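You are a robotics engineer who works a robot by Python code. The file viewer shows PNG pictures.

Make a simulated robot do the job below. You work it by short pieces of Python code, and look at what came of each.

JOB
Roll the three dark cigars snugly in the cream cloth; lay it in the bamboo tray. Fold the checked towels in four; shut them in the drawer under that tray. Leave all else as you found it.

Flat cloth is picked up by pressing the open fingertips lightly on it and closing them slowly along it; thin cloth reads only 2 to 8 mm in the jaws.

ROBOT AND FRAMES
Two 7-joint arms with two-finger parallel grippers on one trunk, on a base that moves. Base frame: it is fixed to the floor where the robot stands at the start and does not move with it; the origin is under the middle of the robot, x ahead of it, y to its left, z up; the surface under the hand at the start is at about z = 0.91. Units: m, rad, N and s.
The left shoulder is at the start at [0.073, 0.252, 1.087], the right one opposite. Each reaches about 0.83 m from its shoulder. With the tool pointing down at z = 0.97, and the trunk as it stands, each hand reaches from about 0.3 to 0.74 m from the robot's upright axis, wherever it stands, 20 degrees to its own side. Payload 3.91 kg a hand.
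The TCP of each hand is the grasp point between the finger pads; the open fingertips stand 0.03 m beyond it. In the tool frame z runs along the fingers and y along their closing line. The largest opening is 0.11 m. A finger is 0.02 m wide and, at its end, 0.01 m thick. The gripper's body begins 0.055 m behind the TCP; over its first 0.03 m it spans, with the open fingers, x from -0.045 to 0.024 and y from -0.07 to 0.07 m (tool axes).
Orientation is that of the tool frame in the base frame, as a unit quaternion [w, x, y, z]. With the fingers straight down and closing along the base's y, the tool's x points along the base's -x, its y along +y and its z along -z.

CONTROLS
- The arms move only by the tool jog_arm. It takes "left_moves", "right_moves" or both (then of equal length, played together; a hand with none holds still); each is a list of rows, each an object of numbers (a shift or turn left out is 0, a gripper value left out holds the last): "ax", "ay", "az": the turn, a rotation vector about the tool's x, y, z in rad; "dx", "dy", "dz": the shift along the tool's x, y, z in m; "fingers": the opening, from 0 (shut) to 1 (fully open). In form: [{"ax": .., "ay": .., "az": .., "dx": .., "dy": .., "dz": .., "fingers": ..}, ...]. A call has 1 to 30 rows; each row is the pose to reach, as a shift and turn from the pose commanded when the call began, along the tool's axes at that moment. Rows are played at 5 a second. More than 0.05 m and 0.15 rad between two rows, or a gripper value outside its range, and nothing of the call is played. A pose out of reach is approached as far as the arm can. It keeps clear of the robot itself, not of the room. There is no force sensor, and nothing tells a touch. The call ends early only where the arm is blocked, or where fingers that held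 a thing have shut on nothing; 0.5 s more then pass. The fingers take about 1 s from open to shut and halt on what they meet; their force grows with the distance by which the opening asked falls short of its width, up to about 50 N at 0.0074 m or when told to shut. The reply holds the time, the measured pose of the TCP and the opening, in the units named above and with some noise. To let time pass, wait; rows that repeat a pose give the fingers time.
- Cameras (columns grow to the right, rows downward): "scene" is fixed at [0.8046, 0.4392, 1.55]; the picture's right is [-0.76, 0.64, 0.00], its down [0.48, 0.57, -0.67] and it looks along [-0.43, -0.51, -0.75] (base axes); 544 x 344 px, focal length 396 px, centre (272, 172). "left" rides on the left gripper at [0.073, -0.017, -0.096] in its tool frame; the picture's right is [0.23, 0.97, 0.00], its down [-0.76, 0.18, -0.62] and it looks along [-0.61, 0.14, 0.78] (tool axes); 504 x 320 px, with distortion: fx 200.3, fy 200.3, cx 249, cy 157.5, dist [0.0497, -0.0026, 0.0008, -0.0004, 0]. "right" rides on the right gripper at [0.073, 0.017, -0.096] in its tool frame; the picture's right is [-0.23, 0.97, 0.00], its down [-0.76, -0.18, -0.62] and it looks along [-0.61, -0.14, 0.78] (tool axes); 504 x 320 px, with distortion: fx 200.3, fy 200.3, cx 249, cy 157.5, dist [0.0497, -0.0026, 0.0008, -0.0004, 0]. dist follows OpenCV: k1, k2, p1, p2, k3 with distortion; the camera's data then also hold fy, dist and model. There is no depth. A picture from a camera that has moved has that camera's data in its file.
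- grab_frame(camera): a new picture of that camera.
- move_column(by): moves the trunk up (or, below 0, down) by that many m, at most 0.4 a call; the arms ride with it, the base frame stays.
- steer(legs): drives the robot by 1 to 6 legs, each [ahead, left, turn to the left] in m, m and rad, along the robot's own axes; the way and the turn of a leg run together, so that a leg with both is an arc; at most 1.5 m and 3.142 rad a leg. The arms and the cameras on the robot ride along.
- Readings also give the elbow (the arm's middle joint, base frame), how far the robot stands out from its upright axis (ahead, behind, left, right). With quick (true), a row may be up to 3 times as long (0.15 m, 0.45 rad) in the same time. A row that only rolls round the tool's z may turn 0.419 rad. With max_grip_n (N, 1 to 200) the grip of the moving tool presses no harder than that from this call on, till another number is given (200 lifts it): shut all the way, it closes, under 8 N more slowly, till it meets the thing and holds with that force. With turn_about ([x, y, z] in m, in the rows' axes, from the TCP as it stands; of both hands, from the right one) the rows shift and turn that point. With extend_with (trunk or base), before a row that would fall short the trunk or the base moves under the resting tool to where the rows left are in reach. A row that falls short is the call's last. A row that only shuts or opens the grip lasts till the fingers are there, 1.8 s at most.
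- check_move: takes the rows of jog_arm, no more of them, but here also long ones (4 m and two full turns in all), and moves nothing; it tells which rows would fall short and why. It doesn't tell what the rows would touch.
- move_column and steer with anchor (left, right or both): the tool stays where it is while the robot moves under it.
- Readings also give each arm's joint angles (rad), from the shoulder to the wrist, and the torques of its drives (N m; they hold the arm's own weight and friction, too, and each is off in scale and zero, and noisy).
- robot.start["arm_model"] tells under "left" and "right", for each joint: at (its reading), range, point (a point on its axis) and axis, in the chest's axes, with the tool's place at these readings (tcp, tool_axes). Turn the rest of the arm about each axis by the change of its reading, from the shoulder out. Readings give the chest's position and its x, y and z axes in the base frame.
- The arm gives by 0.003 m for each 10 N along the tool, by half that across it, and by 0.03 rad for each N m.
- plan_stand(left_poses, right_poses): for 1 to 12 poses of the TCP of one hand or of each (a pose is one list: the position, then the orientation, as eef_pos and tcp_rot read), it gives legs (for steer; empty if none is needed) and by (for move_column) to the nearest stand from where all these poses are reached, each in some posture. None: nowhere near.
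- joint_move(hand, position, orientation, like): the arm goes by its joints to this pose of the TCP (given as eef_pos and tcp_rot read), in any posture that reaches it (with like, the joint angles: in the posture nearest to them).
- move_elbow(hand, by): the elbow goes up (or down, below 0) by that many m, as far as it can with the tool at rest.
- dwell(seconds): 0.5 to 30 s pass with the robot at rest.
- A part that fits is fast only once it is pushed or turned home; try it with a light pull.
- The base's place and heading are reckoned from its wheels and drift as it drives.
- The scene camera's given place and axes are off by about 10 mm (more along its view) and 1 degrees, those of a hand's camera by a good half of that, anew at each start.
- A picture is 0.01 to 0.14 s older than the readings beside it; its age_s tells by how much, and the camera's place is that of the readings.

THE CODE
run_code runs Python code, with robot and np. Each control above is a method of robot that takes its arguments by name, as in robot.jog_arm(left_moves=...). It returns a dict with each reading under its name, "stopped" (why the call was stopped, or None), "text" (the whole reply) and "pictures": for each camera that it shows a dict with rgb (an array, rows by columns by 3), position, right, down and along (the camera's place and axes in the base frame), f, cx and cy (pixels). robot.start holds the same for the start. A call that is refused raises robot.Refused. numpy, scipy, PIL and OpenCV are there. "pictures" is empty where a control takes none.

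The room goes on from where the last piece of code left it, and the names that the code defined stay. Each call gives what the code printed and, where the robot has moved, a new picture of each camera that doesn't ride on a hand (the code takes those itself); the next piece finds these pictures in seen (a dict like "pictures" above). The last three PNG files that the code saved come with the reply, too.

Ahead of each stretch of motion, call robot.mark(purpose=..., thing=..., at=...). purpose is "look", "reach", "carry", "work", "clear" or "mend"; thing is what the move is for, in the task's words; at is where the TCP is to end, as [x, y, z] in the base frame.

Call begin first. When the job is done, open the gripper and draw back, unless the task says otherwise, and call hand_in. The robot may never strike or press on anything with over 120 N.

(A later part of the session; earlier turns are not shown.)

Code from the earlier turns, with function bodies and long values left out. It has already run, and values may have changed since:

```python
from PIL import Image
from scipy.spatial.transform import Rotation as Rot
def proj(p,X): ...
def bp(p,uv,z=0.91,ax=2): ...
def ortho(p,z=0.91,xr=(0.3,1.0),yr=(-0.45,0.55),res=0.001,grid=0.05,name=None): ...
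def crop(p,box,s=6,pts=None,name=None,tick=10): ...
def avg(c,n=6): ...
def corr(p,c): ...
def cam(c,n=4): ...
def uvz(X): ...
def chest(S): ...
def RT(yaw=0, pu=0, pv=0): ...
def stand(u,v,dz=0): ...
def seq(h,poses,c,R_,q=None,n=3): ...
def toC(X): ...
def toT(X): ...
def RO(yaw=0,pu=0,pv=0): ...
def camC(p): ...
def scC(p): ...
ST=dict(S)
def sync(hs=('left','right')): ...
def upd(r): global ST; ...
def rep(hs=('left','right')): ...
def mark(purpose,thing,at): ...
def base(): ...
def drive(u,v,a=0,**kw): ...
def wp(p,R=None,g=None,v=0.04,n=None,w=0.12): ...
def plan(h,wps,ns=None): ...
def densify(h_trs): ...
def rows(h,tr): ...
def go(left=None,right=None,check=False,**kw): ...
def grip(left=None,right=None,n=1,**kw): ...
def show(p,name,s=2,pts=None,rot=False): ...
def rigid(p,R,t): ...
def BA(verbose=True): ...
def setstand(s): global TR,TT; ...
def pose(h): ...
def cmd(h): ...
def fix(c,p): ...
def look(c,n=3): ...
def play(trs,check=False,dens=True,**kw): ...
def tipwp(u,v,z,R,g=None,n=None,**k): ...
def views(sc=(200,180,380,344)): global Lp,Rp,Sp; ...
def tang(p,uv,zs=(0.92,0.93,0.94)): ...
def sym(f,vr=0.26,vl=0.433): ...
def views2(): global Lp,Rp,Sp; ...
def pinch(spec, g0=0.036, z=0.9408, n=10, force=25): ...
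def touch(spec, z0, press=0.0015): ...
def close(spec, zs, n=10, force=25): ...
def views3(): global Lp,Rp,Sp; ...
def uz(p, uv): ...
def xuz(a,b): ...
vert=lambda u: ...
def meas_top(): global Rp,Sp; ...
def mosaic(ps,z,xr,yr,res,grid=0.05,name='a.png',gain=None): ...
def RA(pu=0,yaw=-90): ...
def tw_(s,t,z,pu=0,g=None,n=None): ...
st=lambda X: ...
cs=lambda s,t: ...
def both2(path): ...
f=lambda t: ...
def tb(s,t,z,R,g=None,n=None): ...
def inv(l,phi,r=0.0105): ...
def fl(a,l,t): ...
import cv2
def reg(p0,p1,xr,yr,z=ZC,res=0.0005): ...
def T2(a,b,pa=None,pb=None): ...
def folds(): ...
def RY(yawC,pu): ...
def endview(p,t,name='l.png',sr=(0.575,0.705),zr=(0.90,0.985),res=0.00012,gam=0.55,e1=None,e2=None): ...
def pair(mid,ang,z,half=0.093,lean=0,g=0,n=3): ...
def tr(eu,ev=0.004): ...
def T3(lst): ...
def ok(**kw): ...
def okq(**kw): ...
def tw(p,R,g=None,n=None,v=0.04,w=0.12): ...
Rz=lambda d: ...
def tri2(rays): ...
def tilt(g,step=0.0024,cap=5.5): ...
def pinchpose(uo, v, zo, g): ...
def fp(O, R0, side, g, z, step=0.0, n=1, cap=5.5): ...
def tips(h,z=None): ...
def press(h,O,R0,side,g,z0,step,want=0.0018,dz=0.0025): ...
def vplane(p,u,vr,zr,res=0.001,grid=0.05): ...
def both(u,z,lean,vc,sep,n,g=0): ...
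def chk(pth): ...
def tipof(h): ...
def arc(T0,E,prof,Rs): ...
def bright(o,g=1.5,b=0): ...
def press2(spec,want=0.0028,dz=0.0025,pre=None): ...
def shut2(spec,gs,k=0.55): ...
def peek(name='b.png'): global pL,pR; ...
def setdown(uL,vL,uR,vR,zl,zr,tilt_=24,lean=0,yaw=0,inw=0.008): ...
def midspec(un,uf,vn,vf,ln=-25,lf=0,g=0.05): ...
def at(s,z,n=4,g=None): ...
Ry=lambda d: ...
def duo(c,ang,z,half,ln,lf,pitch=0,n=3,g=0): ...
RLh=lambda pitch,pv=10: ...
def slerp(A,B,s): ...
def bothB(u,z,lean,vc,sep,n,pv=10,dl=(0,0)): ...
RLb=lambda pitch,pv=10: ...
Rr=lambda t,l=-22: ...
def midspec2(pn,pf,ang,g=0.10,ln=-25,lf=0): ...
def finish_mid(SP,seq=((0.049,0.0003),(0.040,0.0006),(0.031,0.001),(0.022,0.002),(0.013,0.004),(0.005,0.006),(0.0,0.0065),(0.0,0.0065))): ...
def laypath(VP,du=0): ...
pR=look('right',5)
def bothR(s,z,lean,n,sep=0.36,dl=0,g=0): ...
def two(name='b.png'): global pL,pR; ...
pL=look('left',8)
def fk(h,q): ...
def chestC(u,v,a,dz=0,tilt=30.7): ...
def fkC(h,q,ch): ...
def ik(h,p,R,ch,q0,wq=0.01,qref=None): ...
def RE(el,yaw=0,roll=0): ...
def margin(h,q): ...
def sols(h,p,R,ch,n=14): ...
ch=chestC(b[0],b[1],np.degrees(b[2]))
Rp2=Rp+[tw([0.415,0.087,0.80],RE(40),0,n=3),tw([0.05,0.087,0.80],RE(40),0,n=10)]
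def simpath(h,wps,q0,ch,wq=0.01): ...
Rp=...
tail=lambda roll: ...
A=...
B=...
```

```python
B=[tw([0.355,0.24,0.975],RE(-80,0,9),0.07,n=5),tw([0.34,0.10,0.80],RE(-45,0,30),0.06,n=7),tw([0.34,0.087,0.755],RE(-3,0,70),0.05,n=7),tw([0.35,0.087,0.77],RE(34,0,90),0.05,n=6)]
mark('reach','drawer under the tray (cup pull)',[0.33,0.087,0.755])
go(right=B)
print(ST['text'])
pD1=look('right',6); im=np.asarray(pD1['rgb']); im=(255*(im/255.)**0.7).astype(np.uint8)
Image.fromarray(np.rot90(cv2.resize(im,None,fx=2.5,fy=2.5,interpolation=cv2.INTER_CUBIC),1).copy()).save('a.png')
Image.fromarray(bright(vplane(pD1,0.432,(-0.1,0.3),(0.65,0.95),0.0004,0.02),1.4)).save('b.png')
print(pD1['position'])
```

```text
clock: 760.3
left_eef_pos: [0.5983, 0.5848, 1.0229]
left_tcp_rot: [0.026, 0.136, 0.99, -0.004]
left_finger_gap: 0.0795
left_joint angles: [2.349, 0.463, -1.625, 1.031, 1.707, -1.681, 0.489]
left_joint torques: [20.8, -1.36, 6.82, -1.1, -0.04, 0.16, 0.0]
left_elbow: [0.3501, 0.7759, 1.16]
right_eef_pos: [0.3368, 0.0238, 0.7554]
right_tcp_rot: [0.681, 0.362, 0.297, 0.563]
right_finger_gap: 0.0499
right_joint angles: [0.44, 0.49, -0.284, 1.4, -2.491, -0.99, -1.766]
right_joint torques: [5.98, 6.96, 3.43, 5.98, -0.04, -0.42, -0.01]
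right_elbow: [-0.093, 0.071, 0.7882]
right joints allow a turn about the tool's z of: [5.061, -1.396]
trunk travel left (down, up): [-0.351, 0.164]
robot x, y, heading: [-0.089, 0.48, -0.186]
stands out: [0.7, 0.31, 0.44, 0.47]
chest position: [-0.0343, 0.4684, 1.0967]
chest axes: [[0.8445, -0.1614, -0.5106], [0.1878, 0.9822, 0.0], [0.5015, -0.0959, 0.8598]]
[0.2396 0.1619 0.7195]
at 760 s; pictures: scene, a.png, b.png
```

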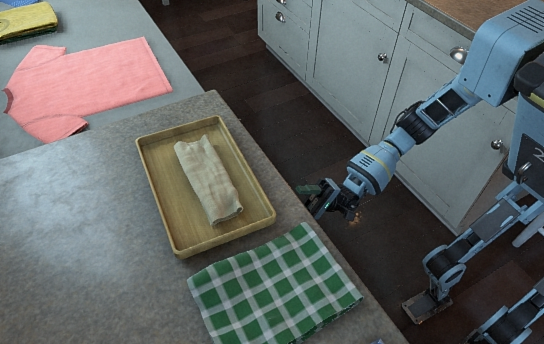

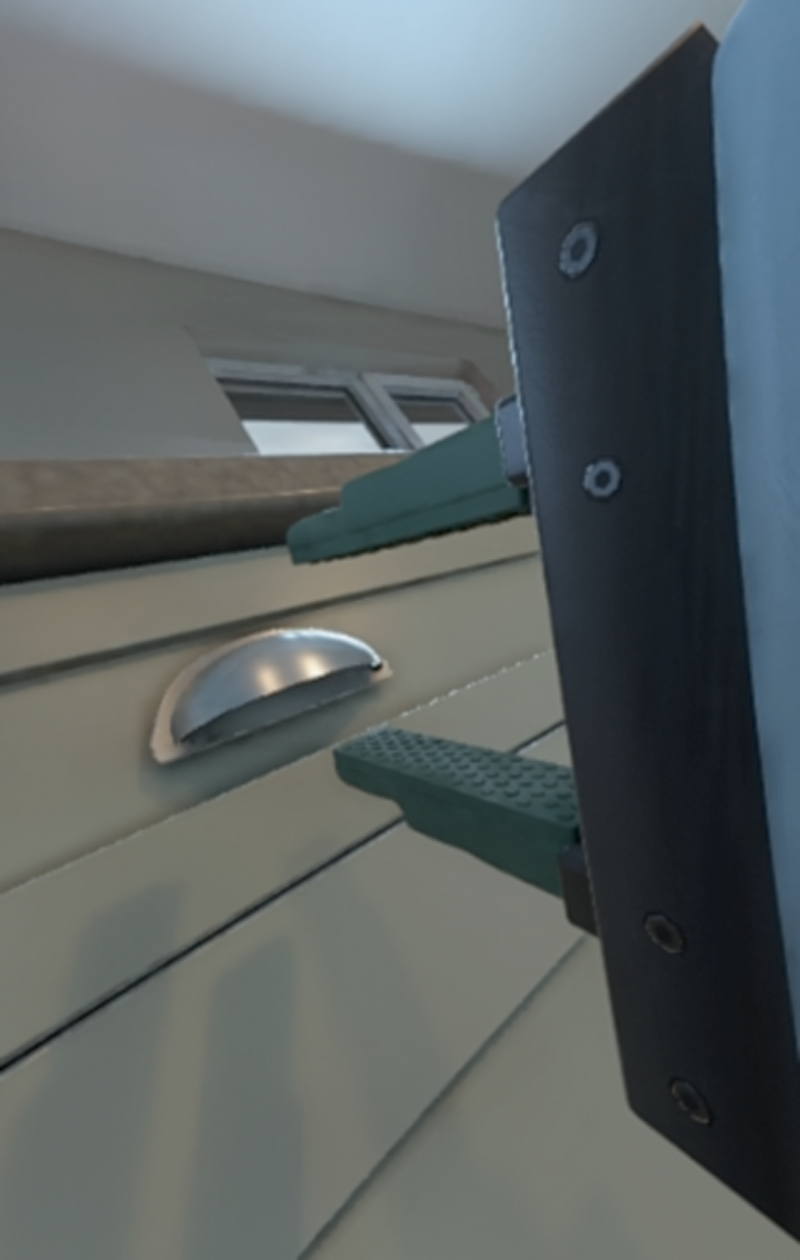

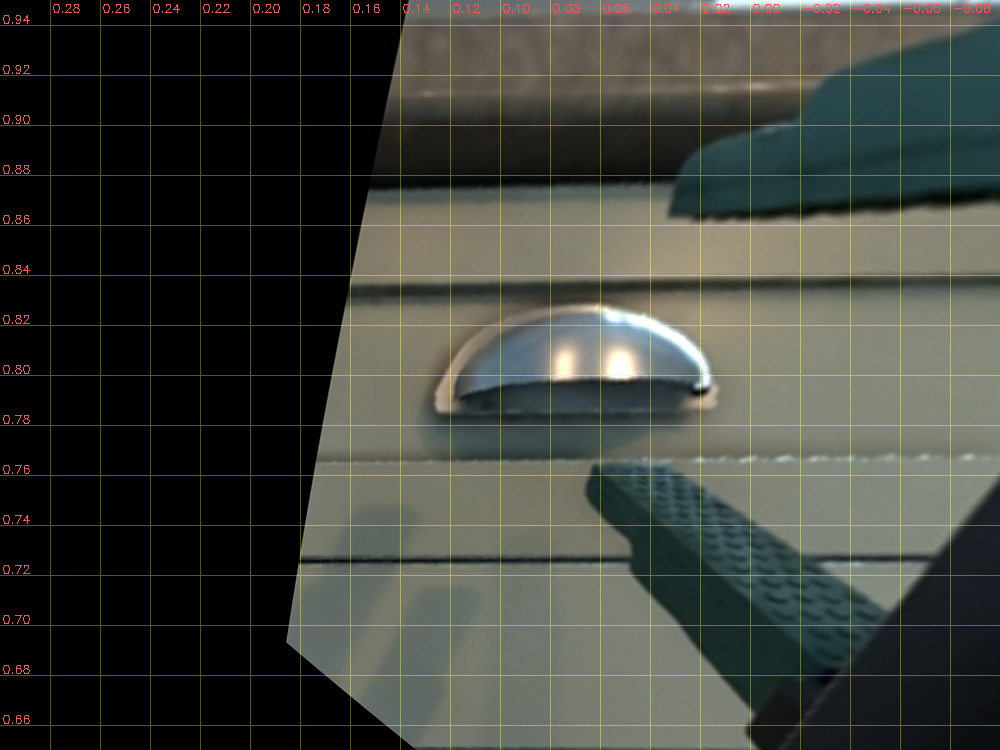

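```python
mosaic([pL,pR],0.912,(0.36,0.72),(0.15,0.78),0.0007,0.02,'a.png',gain=[1.1,1.4])
pS=look('scene',4); ortho(pS,0.912,(0.36,0.72),(0.0,0.55),0.0007,0.02,'b.png')
```

```text
at 760 s; pictures: a.png, b.png
```

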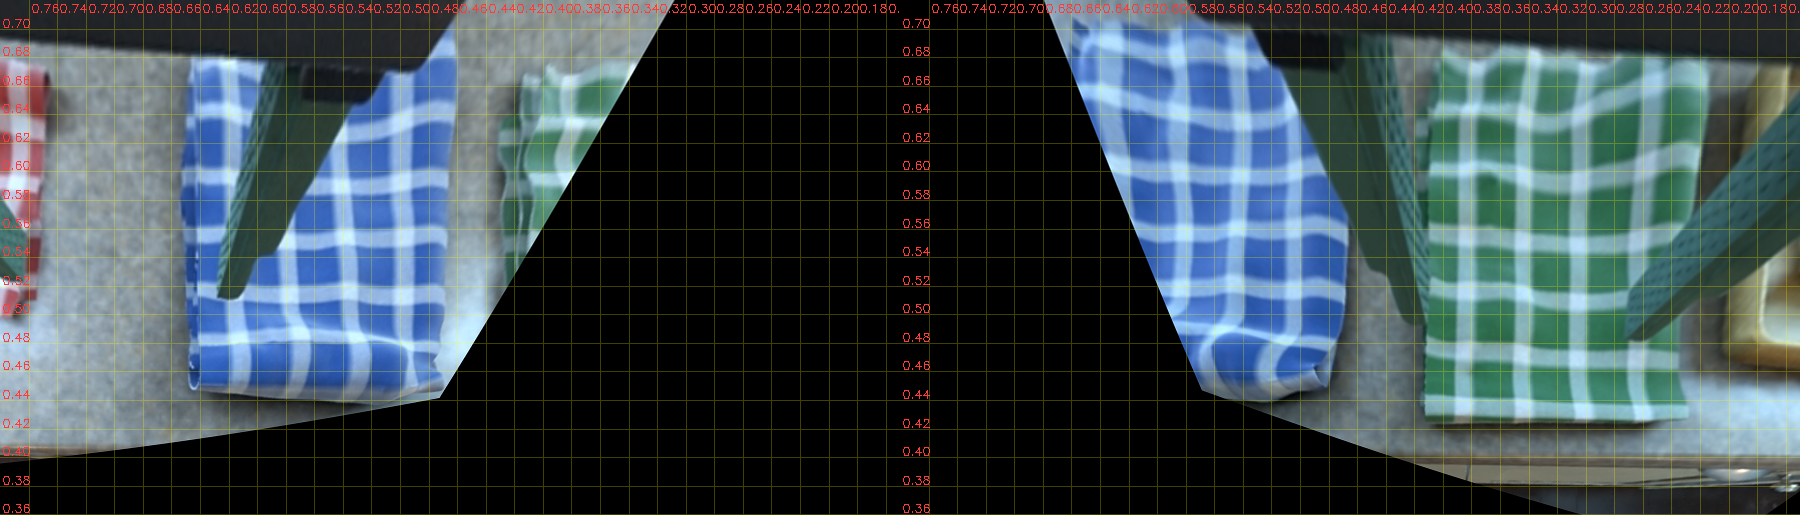

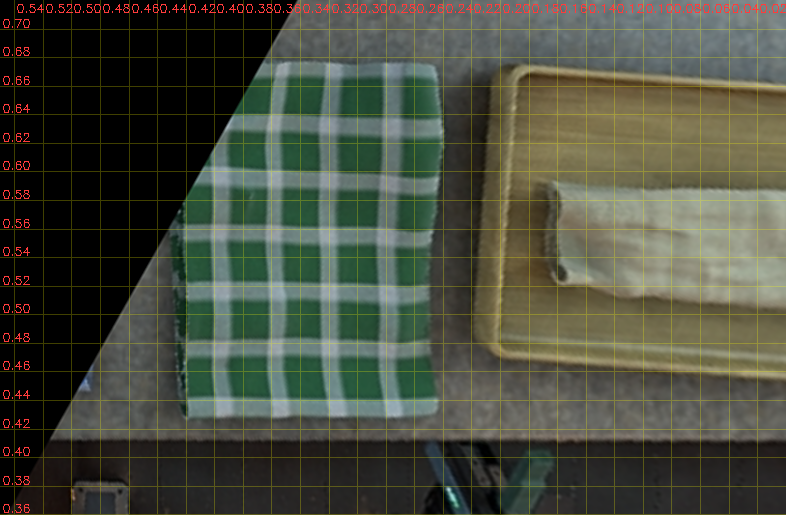

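```python
EL=40; Rk=RE(EL,0,90); VH=0.0705
def hk(u,z,g,n=2,v=None,gc=None): 
    return tw(np.array([u,VH if v is None else v,z])+(g if gc is None else gc)/2*Rk[:,1],Rk,g,n=n)
mark('reach','drawer under the tray (cup pull)',[0.39,0.07,0.79])
go(right=[hk(0.405,0.771,0.034,4),hk(0.4165,0.788,0.034,3)])
print((pose('right')[0]-cmd('right')[0])*1000)
def rview(name='a.png',box=(150,40,370,200),s=5,pts=None):
    p=look('right',5); o=crop(p,box,s,pts=None if pts is None else proj(p,pts)); o=(255*(o/255.)**0.7).astype(np.uint8); Image.fromarray(np.rot90(o,1).copy()).save(name); return p
pD2=rview(pts=np.array([[0.408,VH,0.789],[0.431,0.127,0.786],[0.431,0.014,0.787]]))
Image.fromarray(bright(vplane(pD2,0.431,(-0.04,0.18),(0.72,0.88),0.0002,0.02),1.4)).save('b.png')
```

```text
[-3.4307  0.7526 -5.3138]
at 762 s; pictures: scene, a.png, b.png
```

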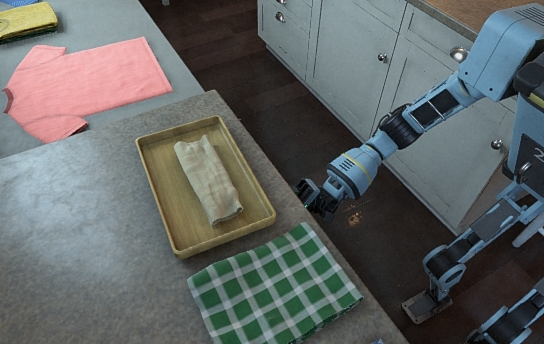

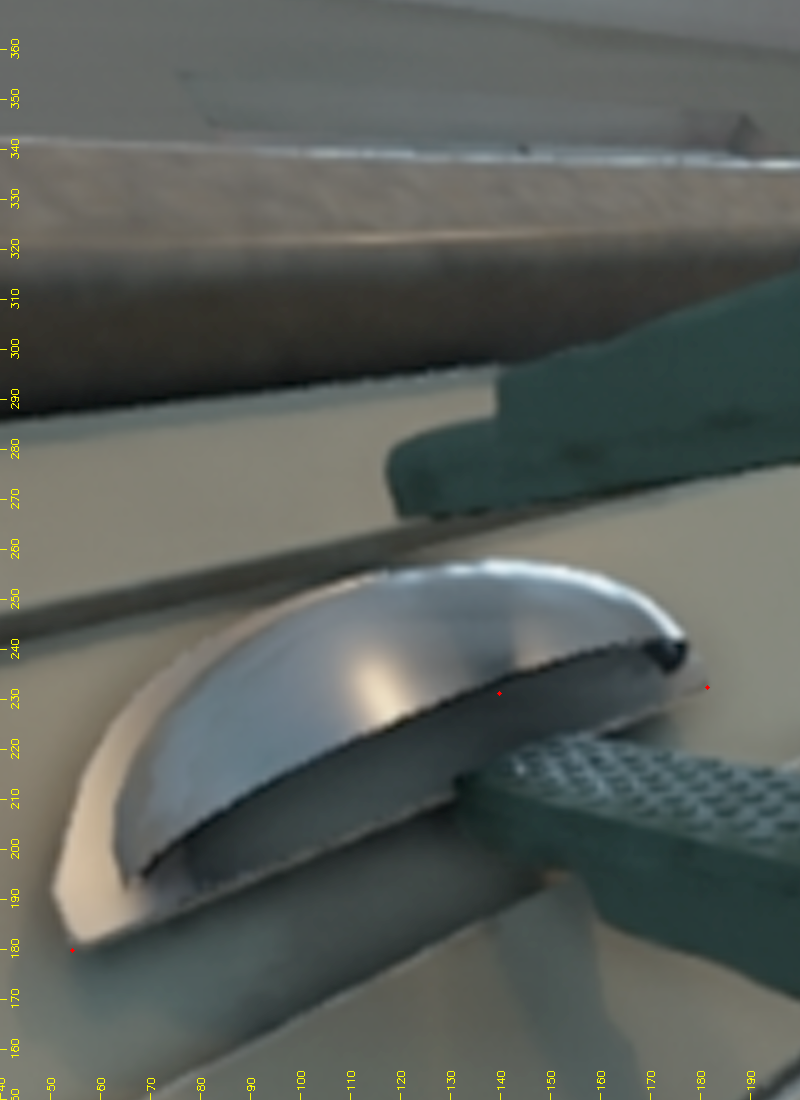

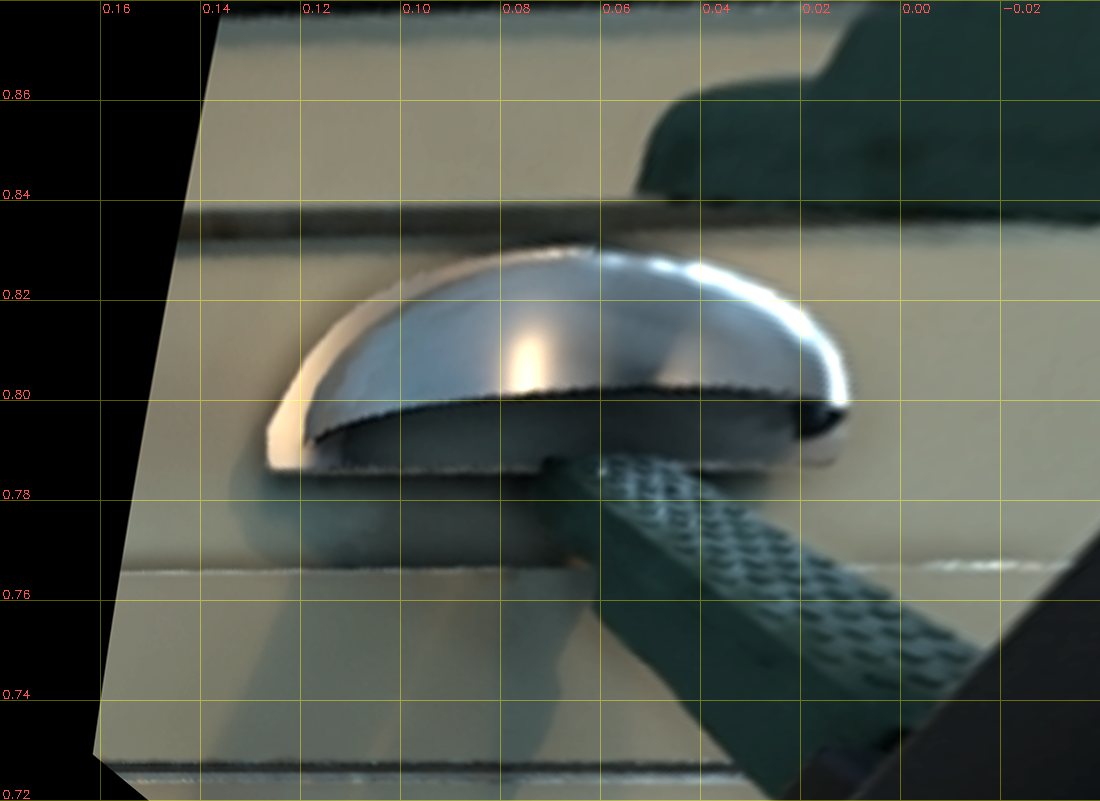

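```python
print(ST['text'])
P,Rr=pose('right'); print('rot err',Rot.from_matrix(Rr@cmd('right')[1].T).as_rotvec(),'tipL',P+0.03*Rr[:,2]-ST['right_finger_gap']/2*Rr[:,1])
b=base(); ch=chestC(b[0],b[1],np.degrees(b[2]))
def jac(h,q,ch):
    P,Q,pts=fkC(h,q,ch); J=[]
    for i in range(7):
        dq=np.array(q,float); dq[i]+=1e-5; P2,Q2,_=fkC(h,dq,ch); J.append(np.r_[(P2-P)/1e-5,Rot.from_matrix(Q2@Q.T).as_rotvec()/1e-5])
    return np.array(J).T
print(np.round(jac('right',ST['right_joint angles'],ch),3))
```

```text
clock: 761.9
left_eef_pos: [0.598, 0.5844, 1.0233]
left_tcp_rot: [0.026, 0.136, 0.99, -0.004]
left_finger_gap: 0.0795
left_joint angles: [2.351, 0.463, -1.625, 1.031, 1.707, -1.682, 0.489]
left_joint torques: [20.94, -1.83, 6.59, -0.9, -0.05, 0.16, 0.0]
left_elbow: [0.35, 0.7751, 1.159]
right_eef_pos: [0.3864, -0.0027, 0.779]
right_tcp_rot: [0.697, 0.331, 0.272, 0.576]
right_finger_gap: 0.0345
right_joint angles: [0.654, 0.515, -0.382, 1.213, -2.449, -1.073, -1.721]
right_joint torques: [16.06, 9.01, 5.58, 8.55, -0.06, -1.0, 0.05]
right_elbow: [-0.0329, 0.0539, 0.7963]
right joints allow a turn about the tool's z of: [4.887, -1.396]
trunk travel left (down, up): [-0.351, 0.164]
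robot x, y, heading: [-0.0891, 0.4801, -0.186]
stands out: [0.7, 0.31, 0.44, 0.48]
chest position: [-0.0349, 0.4681, 1.0961]
chest axes: [[0.8443, -0.1615, -0.511], [0.1881, 0.9822, 0.0003], [0.5018, -0.0964, 0.8596]]
rot err [ 0.0021  0.0123 -0.0003] tipL [0.4133 0.0712 0.7821]
[[ 0.307 -0.014  0.039  0.002  0.016  0.119 -0.   ]
 [ 0.001 -0.362 -0.387  0.216 -0.165  0.029 -0.   ]
 [ 0.485  0.131  0.225  0.348 -0.02  -0.145  0.   ]
 [ 0.004 -0.993  0.105  0.32   0.919 -0.098  0.775]
 [-1.    -0.004 -0.492 -0.806  0.135  0.988  0.002]
 [-0.    -0.118 -0.864  0.498 -0.371  0.118  0.632]]
at 762 s; pictures: none, as the robot has not moved
```

```python
go(right=[hk(0.4105,0.781,0.034,1),hk(0.4105,0.7865,0.034,2)])
def tl_():
    P,Rr=pose('right'); print('dev',np.round((P-cmd('right')[0])*1000,1),'tipL',np.round(P+0.03*Rr[:,2]-ST['right_finger_gap']/2*Rr[:,1],4),'gap',ST['right_finger_gap'],'tq',ST['right_joint torques'])
tl_(); pD3=rview()
```

```text
dev [ 0.4  0.6 -0.3] tipL [0.411  0.0711 0.7859] gap 0.0345 tq [9.49, 8.61, 2.97, 5.39, -0.06, -0.58, 0.06]
at 763 s; pictures: scene, a.png
```

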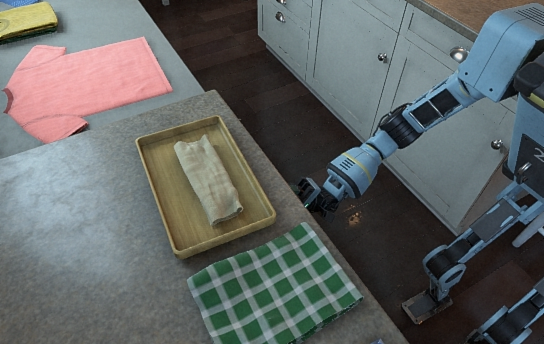

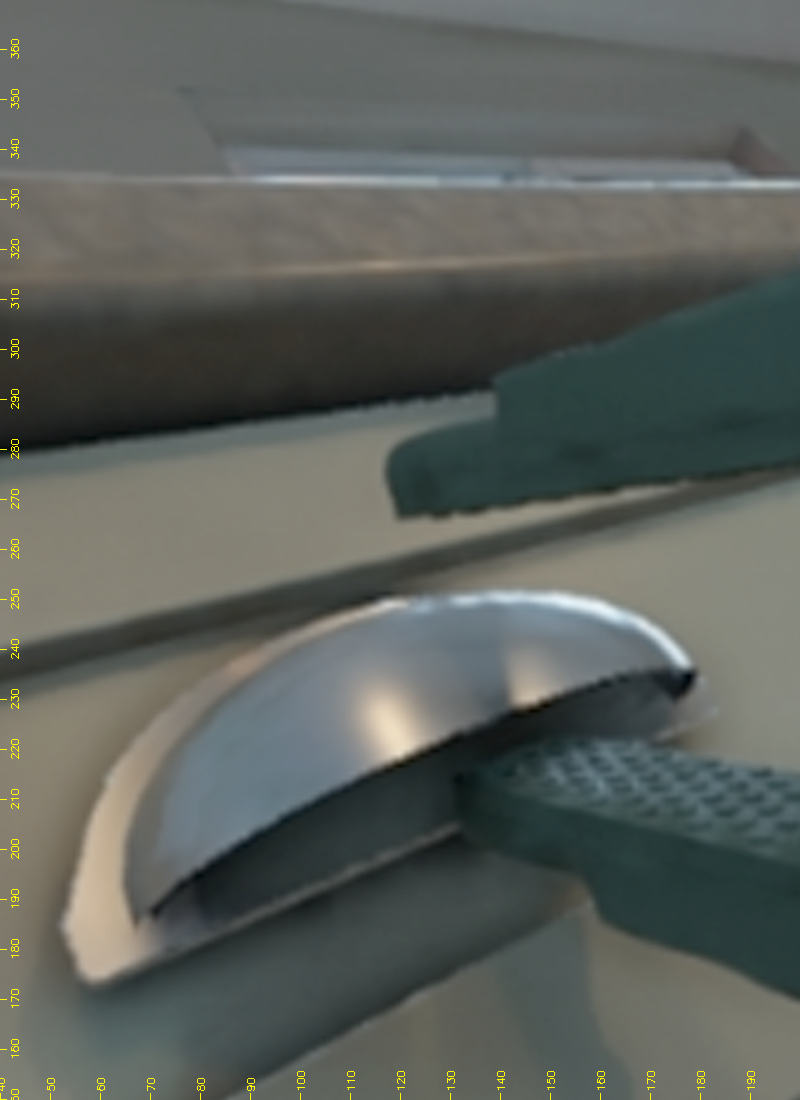

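```python
EL=45; Rk=RE(EL,0,90)
mark('work','drawer under the tray (grip the cup pull)',[0.385,0.07,0.78])
go(right=[hk(0.411,0.7935,0.026,3)])
tl_(); pD3=rview()
```

```text
dev [-0.   1.4 -0.4] tipL [0.4111 0.072  0.7929] gap 0.0264 tq [10.09, 7.84, 3.63, 5.03, -0.01, -0.41, 0.01]
at 764 s; pictures: scene, a.png
```

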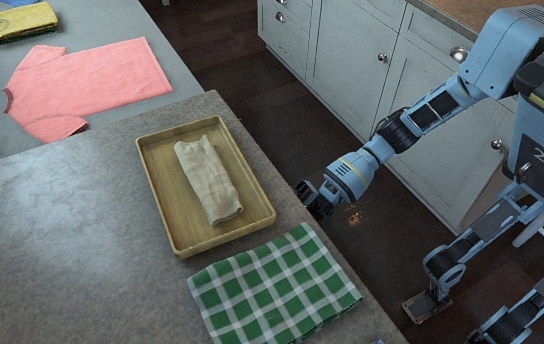

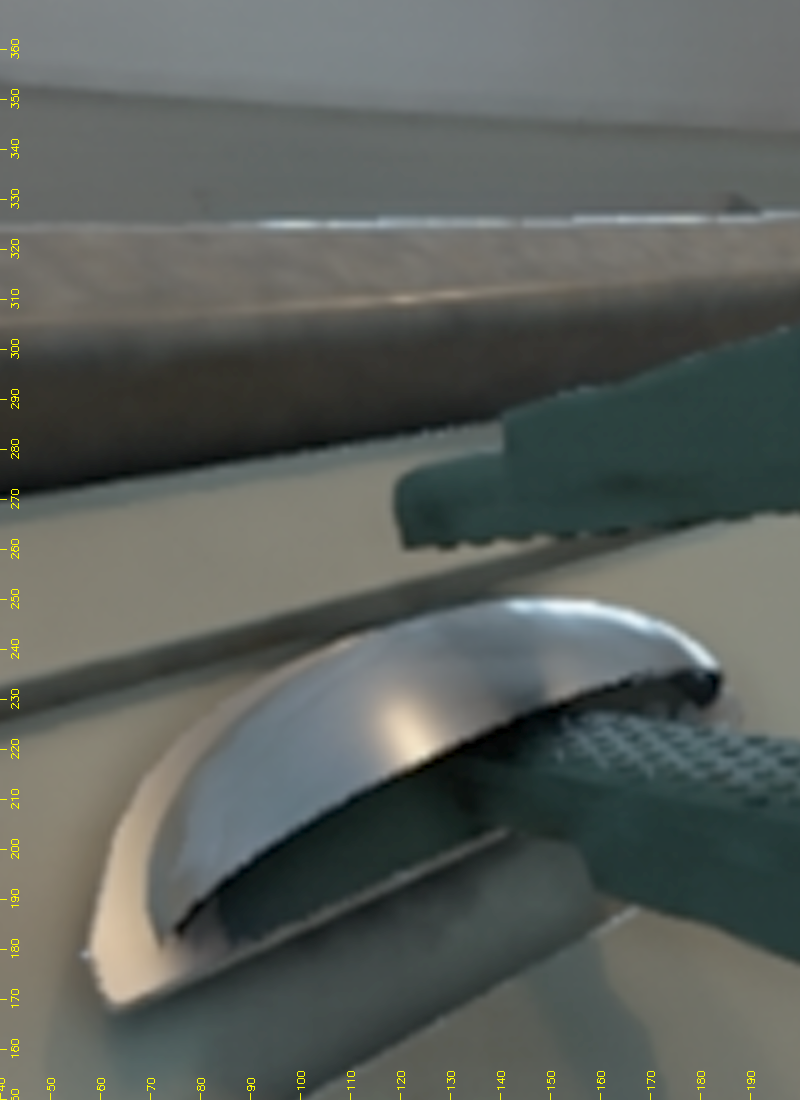

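```python
go(right=[hk(0.411,0.7965,0.018,2),hk(0.411,0.7975,0.013,1)])
tl_()
go(right=[hk(0.411,0.7975,0.0,2,gc=0.010),hk(0.411,0.7975,0.0,1,gc=0.010)],max_grip_n=30)
tl_(); pD3=rview()
```

```text
dev [-1.6  0.8 -0.1] tipL [0.4098 0.0712 0.7971] gap 0.0142 tq [10.9, 6.16, 3.42, 5.92, -0.05, -0.08, 0.16]
dev [-2.4  0.7  1. ] tipL [0.4097 0.0712 0.7976] gap 0.0136 tq [11.16, 7.38, 2.73, 4.0, 0.37, 0.91, 0.33]
at 766 s; pictures: scene, a.png
```

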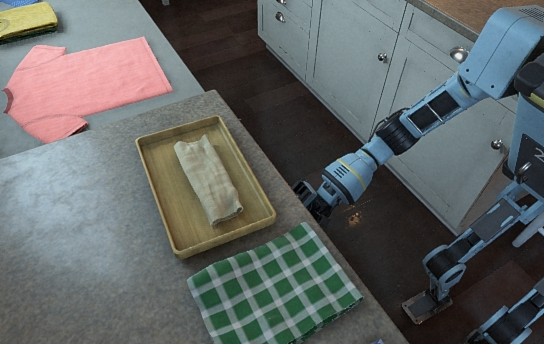

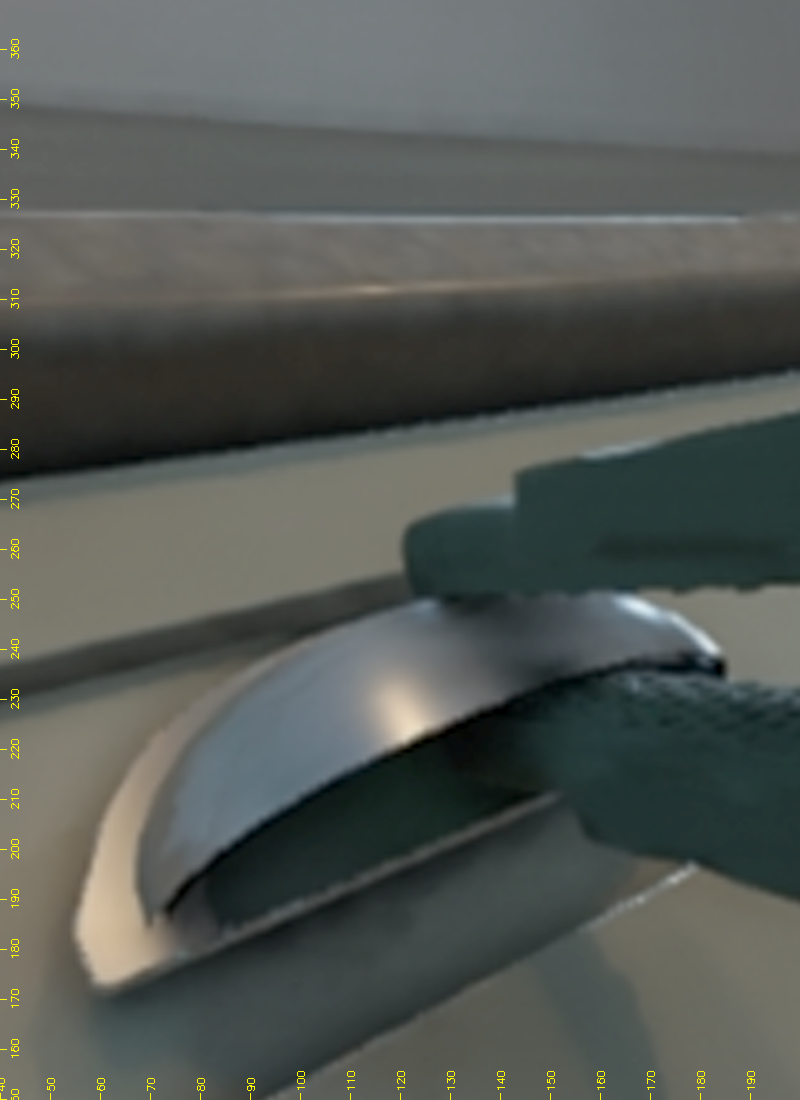

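```python
sync(['right']); P0,Rk0=cmd('right'); P0=P0.copy()
def pull(d,n): return wp(P0+np.array([-d,0,0]),Rk0,0,n=n)
mark('work','drawer under the tray (pull open)',[0.08,0.07,0.78])
go(right=[pull(0.012,3),pull(0.04,3)],max_grip_n=35)
tl_(); pD3=rview()
```

```text
dev [ 4.9  0.6 -0.4] tipL [0.3748 0.0717 0.7968] gap 0.0139 tq [7.18, 9.06, 4.43, 5.1, 0.35, -1.22, 0.29]
at 767 s; pictures: scene, a.png
```

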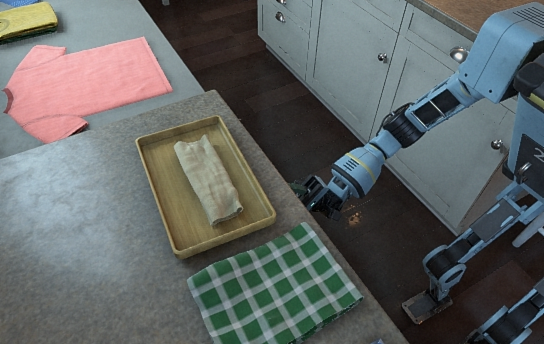

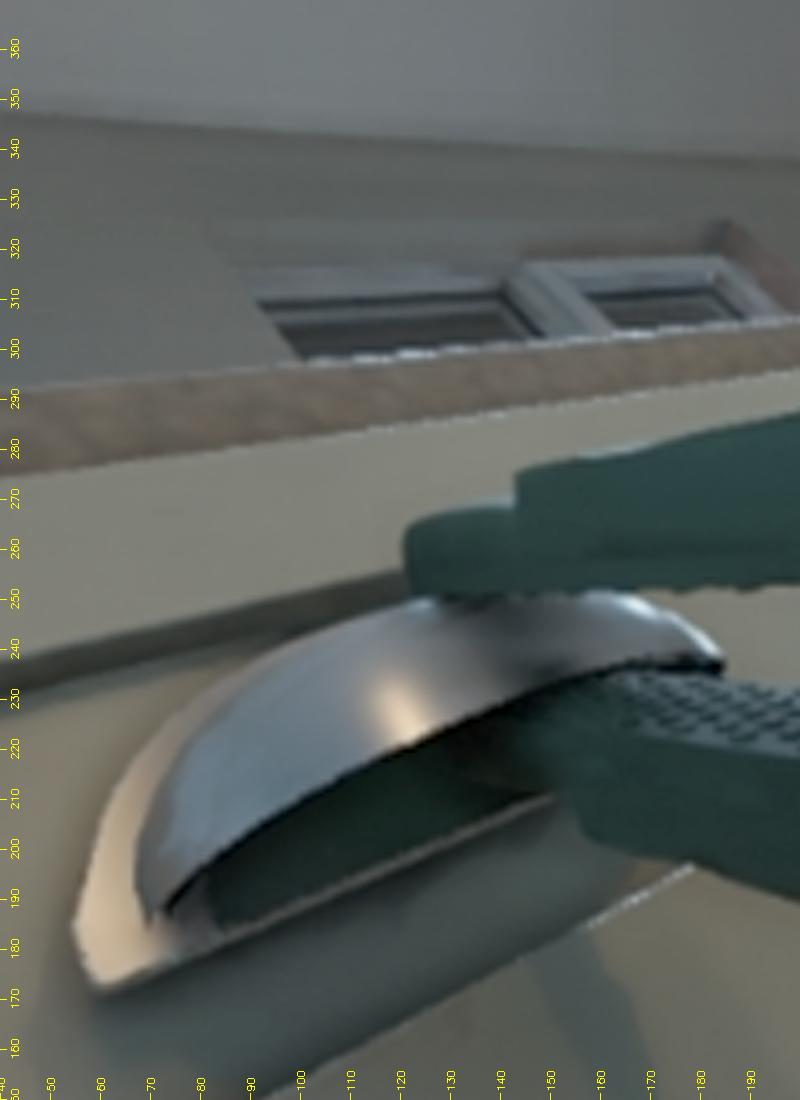

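```python
go(right=[pull(0.14,5),pull(0.25,6)])
tl_(); print(ST['right_elbow'],ST['right_joint angles'],ST['stands out'])
pS=look('scene',4); show(pS,'a.png',3)
```

```text
dev [ 2.9  4.4 -1.9] tipL [0.163  0.076  0.7951] gap 0.0139 tq [0.41, 10.84, 10.38, 5.59, 3.2, -3.28, 0.46]
[-0.222, 0.0489, 0.844] [-0.04, 0.649, -0.248, 1.695, -2.468, -1.41, -1.857] [0.7, 0.31, 0.44, 0.52]
at 770 s; pictures: scene, a.png
```

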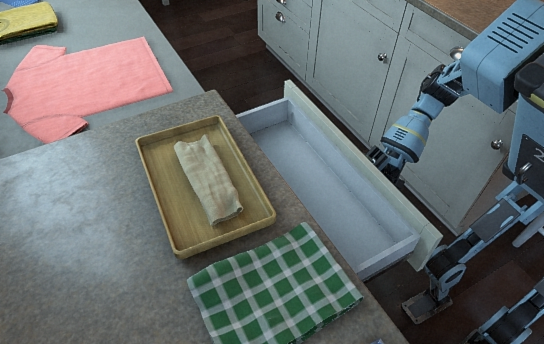

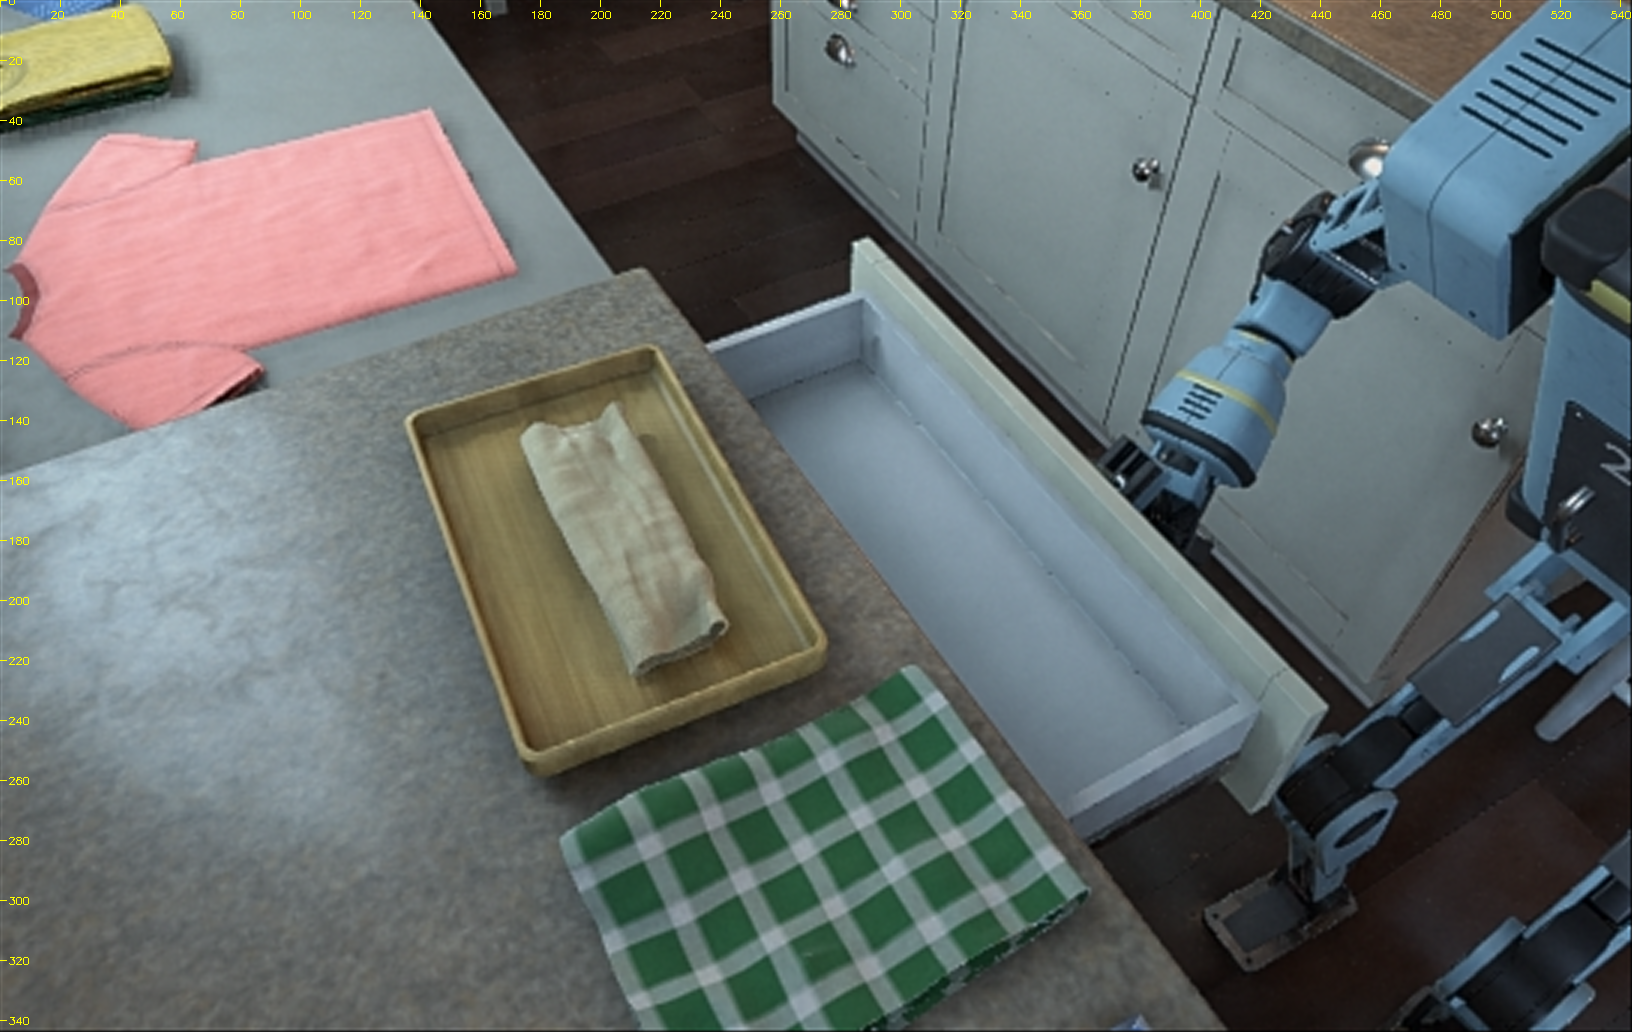

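```python
print('front top',bp(pS,[[289,79.5],[284,80.5],[442,235],[436,238]],0.871))
for u in (0.192,0.20,0.208):
    o=pS['position']
    for nm,px in (('box top far inner',(287.5,99)),('floor far',(287.5,119.5)),('box top near outer',(419,235)),('floor mid',(350,190)),('front bottom',(417,271))):
        X=bp(pS,[px],0.8)[0]; t=(u-o[0])/(X[0]-o[0]); print(u,nm,np.round(o+t*(X-o),3))
```

```text
front top [[ 0.1906 -0.2055  0.871 ]
 [ 0.2056 -0.2083  0.871 ]
 [ 0.1904  0.3855  0.871 ]
 [ 0.2061  0.3847  0.871 ]]
0.192 box top far inner [ 0.192 -0.206  0.802]
0.192 floor far [ 0.192 -0.199  0.726]
0.192 box top near outer [0.192 0.345 0.815]
0.192 floor mid [0.192 0.122 0.726]
0.192 front bottom [0.192 0.382 0.711]
0.2 box top far inner [ 0.2   -0.193  0.813]
0.2 floor far [ 0.2   -0.187  0.739]
0.2 box top near outer [0.2   0.349 0.827]
0.2 floor mid [0.2   0.129 0.739]
0.2 front bottom [0.2   0.385 0.724]
0.208 box top far inner [ 0.208 -0.181  0.825]
0.208 floor far [ 0.208 -0.175  0.751]
0.208 box top near outer [0.208 0.352 0.838]
0.208 floor mid [0.208 0.136 0.752]
0.208 front bottom [0.208 0.388 0.737]
at 770 s; pictures: none, as the robot has not moved
```

```python
def pull2(d,n): return wp(P0+np.array([-d,0.022*d,-0.008*d]),Rk0,0,n=n)
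print(okq(right=[pull2(0.42,6)]))
for d in (0.275,0.30,0.32,0.34,0.36,0.38):
    try: go(right=[pull2(d,2)])
    except RuntimeError as e: print(e); break
    tl_()
    dev=pose('right')[0]-cmd('right')[0]
    if dev[0]>0.0065: print('stop at',d); break
print(toC(ST['right_elbow']),ST['right_joint angles'],ST['stands out'])
```

```text
OK
dev [ 2.9 -1.3  0.2] tipL [0.138  0.0763 0.795 ] gap 0.0139 tq [-2.28, 7.14, 4.37, 5.91, 0.74, -2.09, 0.37]
dev [ 3.5 -1.5  0.2] tipL [0.1136 0.0766 0.7948] gap 0.0139 tq [-3.46, 6.71, 4.16, 6.39, 0.79, -2.19, 0.38]
dev [ 3.1 -1.5  0.1] tipL [0.0933 0.077  0.7944] gap 0.0139 tq [-4.46, 7.01, 4.14, 6.28, 0.44, -2.47, 0.46]
dev [ 3.8 -1.8  0.1] tipL [0.074  0.0772 0.7943] gap 0.0139 tq [-4.77, 6.4, 4.42, 6.01, 0.77, -2.74, 0.37]
dev [ 3.  -1.5  0.4] tipL [0.0532 0.0778 0.7944] gap 0.0139 tq [-5.63, 5.97, 3.76, 6.11, 0.48, -2.52, 0.36]
dev [ 3.7 -1.6  0.2] tipL [0.0339 0.0782 0.7941] gap 0.0139 tq [-6.63, 6.49, 3.5, 5.83, 0.64, -2.65, 0.37]
[-0.2992  0.0047  0.8951] [-0.365, 0.642, -0.216, 1.749, -2.555, -1.656, -1.866] [0.7, 0.31, 0.44, 0.52]
at 774 s; pictures: scene
```

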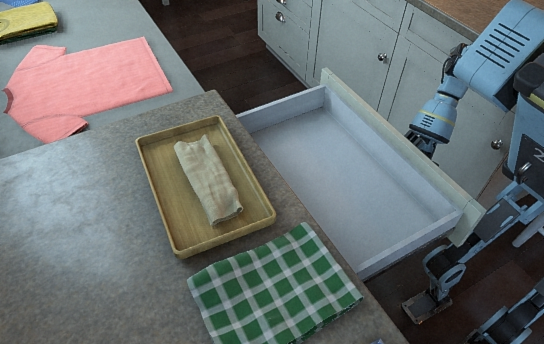

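```python
pS=look('scene',4); o=pS['position']
for px in [(503,166),(517,178),(515,72),(524,133)]:
    X=bp(pS,[px],0.8)[0]
    print(px,[np.round(o+(v-o[1])/(X[1]-o[1])*(X-o),3) for v in (0.28,0.31,0.34)])
# arm feasibility for laying along u, base in front of the drawer
def dsol(h,W,ch,q0):
    q=np.array(q0); out=[]
    for w in W:
        q,e=ik(h,w['p'],w['R'],ch,q,0.01); out.append((round(margin(h,q).min(),2),int(margin(h,q).argmin()+1),round(e,3)))
    return out,q
qL0=[2.45,0.7,-1.65,1.7,1.9,-1.6,-1.0]; qR0=[2.45,0.6,-1.65,1.7,-1.4,1.6,-0.6]
for dz,tilt in ((0,30.7),(0.15,30.7)):
    ch2=chestC(-0.185,0.08,0,dz,tilt); hf=0.07
    pth=[duo((0.36,0.08),-90,1.06,hf,-25,0,-10),duo((0.30,0.08),-90,0.96,hf,-25,0,-15),duo((0.22,0.08),-90,0.87,hf,-25,0,-20),duo((0.16,0.08),-90,0.80,hf,-25,0,-25)]
    print(dz,dsol('left',[a for a,b in pth],ch2,qL0),dsol('right',[b for a,b in pth],ch2,qR0))
```

```text
(503, 166) [array([-0.188,  0.28 ,  0.771]), array([-0.099,  0.31 ,  0.848]), array([-0.01 ,  0.34 ,  0.926])]
(517, 178) [array([-0.347,  0.28 ,  0.63 ]), array([-0.243,  0.31 ,  0.721]), array([-0.138,  0.34 ,  0.813])]
(515, 72) [array([0.029, 0.28 , 1.139]), array([0.096, 0.31 , 1.18 ]), array([0.163, 0.34 , 1.221])]
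(524, 133) [array([-0.18 ,  0.28 ,  0.895]), array([-0.092,  0.31 ,  0.96 ]), array([-0.004,  0.34 ,  1.025])]
0 ([(np.float64(0.5), 1, np.float64(0.0)), (np.float64(0.44), 4, np.float64(0.0)), (np.float64(0.08), 4, np.float64(0.0)), (np.float64(0.02), 4, np.float64(0.25))], array([ 1.9492,  0.7345, -1.8881,  2.4933,  0.6739, -1.0969,  0.2827])) ([(np.float64(0.36), 6, np.float64(0.0)), (np.float64(0.53), 6, np.float64(0.0)), (np.float64(0.21), 4, np.float64(0.0)), (np.float64(0.05), 4, np.float64(0.0))], array([ 2.1245,  0.3174, -1.9487,  2.466 , -2.2099,  1.5874,  0.6504]))
0.15 ([(np.float64(0.72), 4, np.float64(0.0)), (np.float64(0.45), 4, np.float64(0.0)), (np.float64(0.26), 4, np.float64(0.0)), (np.float64(0.26), 4, np.float64(0.0))], array([ 1.4149,  0.7593, -1.8435,  2.2542,  0.1665, -1.0007,  0.1968])) ([(np.float64(0.57), 6, np.float64(0.0)), (np.float64(0.54), 4, np.float64(0.0)), (np.float64(0.34), 4, np.float64(0.0)), (np.float64(0.21), 5, np.float64(0.0))], array([ 1.7444,  0.3251, -2.1311,  2.1851, -2.6516,  1.5005,  0.5695]))
at 774 s; pictures: none, as the robot has not moved
```

```python
def pull2(d,n): return wp(P0+np.array([-d,0.0185*d,-0.008*d]),Rk0,0,n=n)
for d in (0.393,0.406,0.419):
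    try: go(right=[pull2(d,1)])
    except RuntimeError as e: print(e); break
    tl_()
    dev=pose('right')[0]-cmd('right')[0]
    if dev[0]>0.0062: print('stop at',d); break
print(toC(ST['right_elbow']),ST['right_joint angles'],ST['stands out'])
```

```text
dev [ 3.3 -0.4  0.4] tipL [0.0203 0.0783 0.7942] gap 0.0139 tq [-6.71, 6.07, 5.32, 5.06, 1.47, -2.91, 0.43]
dev [ 2.6 -0.4  0.4] tipL [0.0066 0.0787 0.7942] gap 0.0139 tq [-7.58, 6.11, 4.99, 4.66, 1.52, -2.99, 0.36]
dev [ 3.1 -0.3  0.5] tipL [-0.0058  0.079   0.7941] gap 0.0139 tq [-8.51, 6.37, 4.33, 5.5, 1.74, -3.46, 0.44]
[-0.3139  0.0064  0.9099] [-0.442, 0.639, -0.227, 1.73, -2.581, -1.751, -1.866] [0.7, 0.31, 0.44, 0.52]
at 776 s; pictures: scene
```

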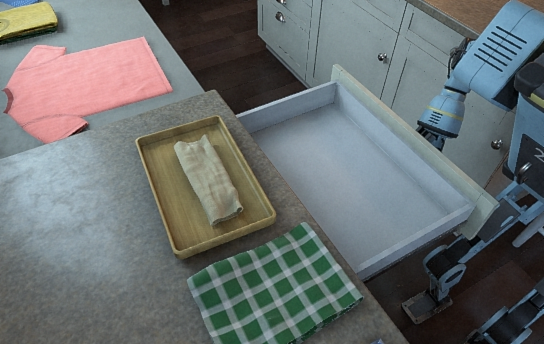

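```python
sync(['right']); P1_,Rk1=cmd('right'); P1_=P1_.copy()
mark('clear','drawer under the tray (cup pull)',[-0.07,0.08,0.755])
go(right=[wp(P1_-0.002*Rk1[:,1],Rk1,0.028,n=2),wp(P1_+np.array([-0.016,0,-0.02]),Rk1,0.032,n=2),wp(P1_+np.array([-0.042,0,-0.024]),Rk1,0.036,n=2)],max_grip_n=25)
tl_(); pD4=rview(box=(100,0,400,220),s=4)
print(toC(ST['right_elbow']),ST['right_joint angles'])
```

```text
dev [-0.5 -3.3  3. ] tipL [-0.0407  0.0753  0.7654] gap 0.036 tq [-8.4, 4.54, 0.63, 3.13, -0.14, -0.48, 0.06]
[-0.3227  0.0207  0.907 ] [-0.449, 0.59, -0.253, 1.6, -2.613, -1.88, -1.81]
at 778 s; pictures: scene, a.png
```

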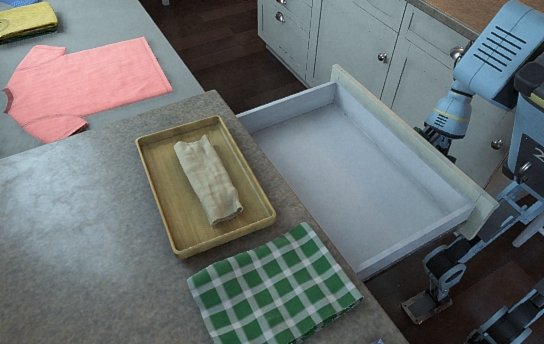

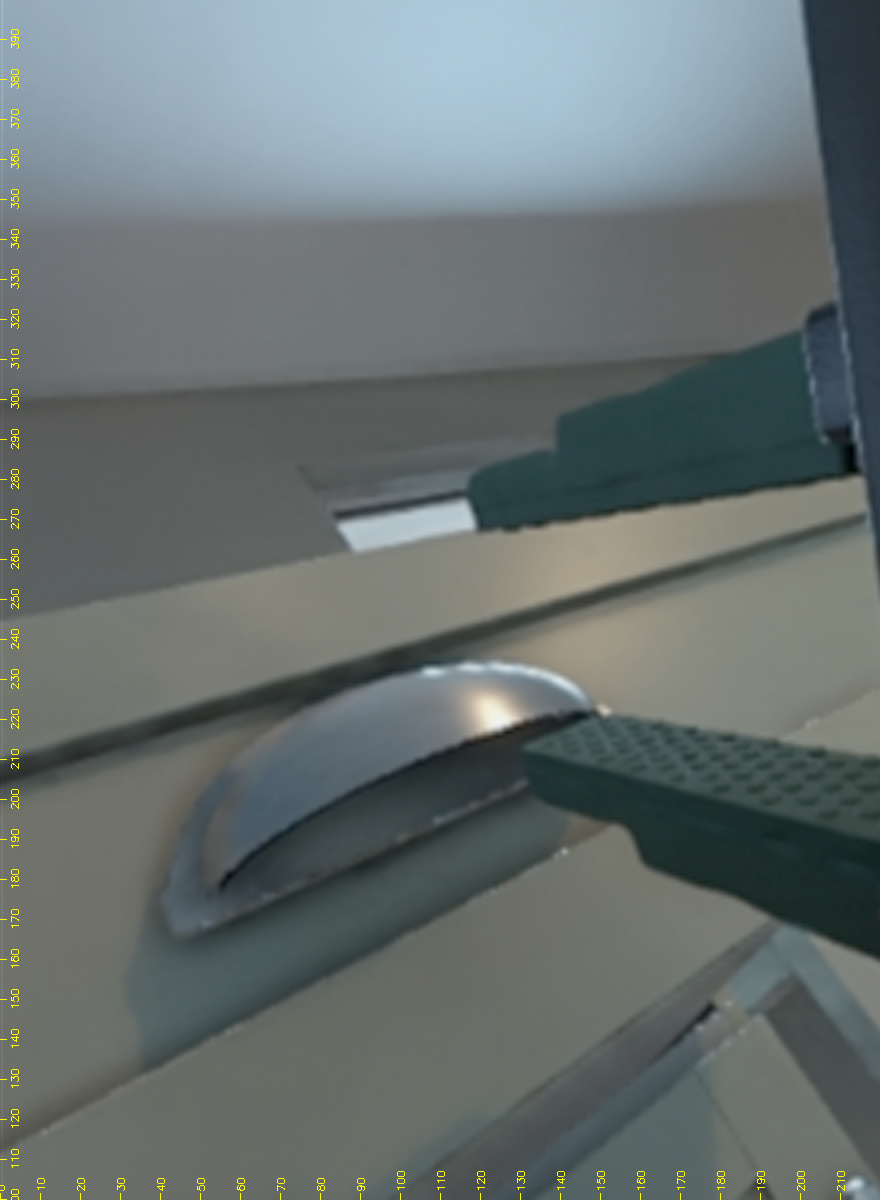

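```python
mark('reach','green checked towel',[-0.07,0.08,0.92])
r=robot.move_column(by=0.05); upd(r); sync(); print(r['stopped'],tipof('right'),tipof('left'),ST['right_joint angles'],toC(ST['chest position']),ST['chest axes'],ST['stands out'])
if abs(tipof('right')[0]+0.054)<0.008:
    r=robot.move_column(by=0.10); upd(r); sync(); print(r['stopped'],tipof('right'),tipof('left'),ST['right_joint angles'],toC(ST['chest position']),ST['chest axes'],ST['stands out'],ST['trunk travel left (down, up)'])
```

```text
None [-0.053   0.0752  0.8275] [0.4782 0.6823 1.044 ] [-0.531, 0.407, -0.042, 1.602, -2.744, -1.77, -1.623] [-0.133   0.4513  1.1462] [[0.8771, -0.1676, -0.4501], [0.1877, 0.9822, 0.0], [0.4421, -0.0844, 0.893]] [0.7, 0.29, 0.42, 0.44]
None [-0.0527  0.0754  0.9269] [0.4783 0.6822 1.1426] [-0.7, 0.363, -0.005, 1.587, -2.773, -1.656, -1.581] [-0.1829  0.4515  1.2514] [[0.9656, -0.1847, -0.1833], [0.1878, 0.9822, -0.0002], [0.18, -0.0343, 0.9831]] [0.7, 0.28, 0.32, 0.43] [-0.501, 0.014]
at 781 s; pictures: scene
```

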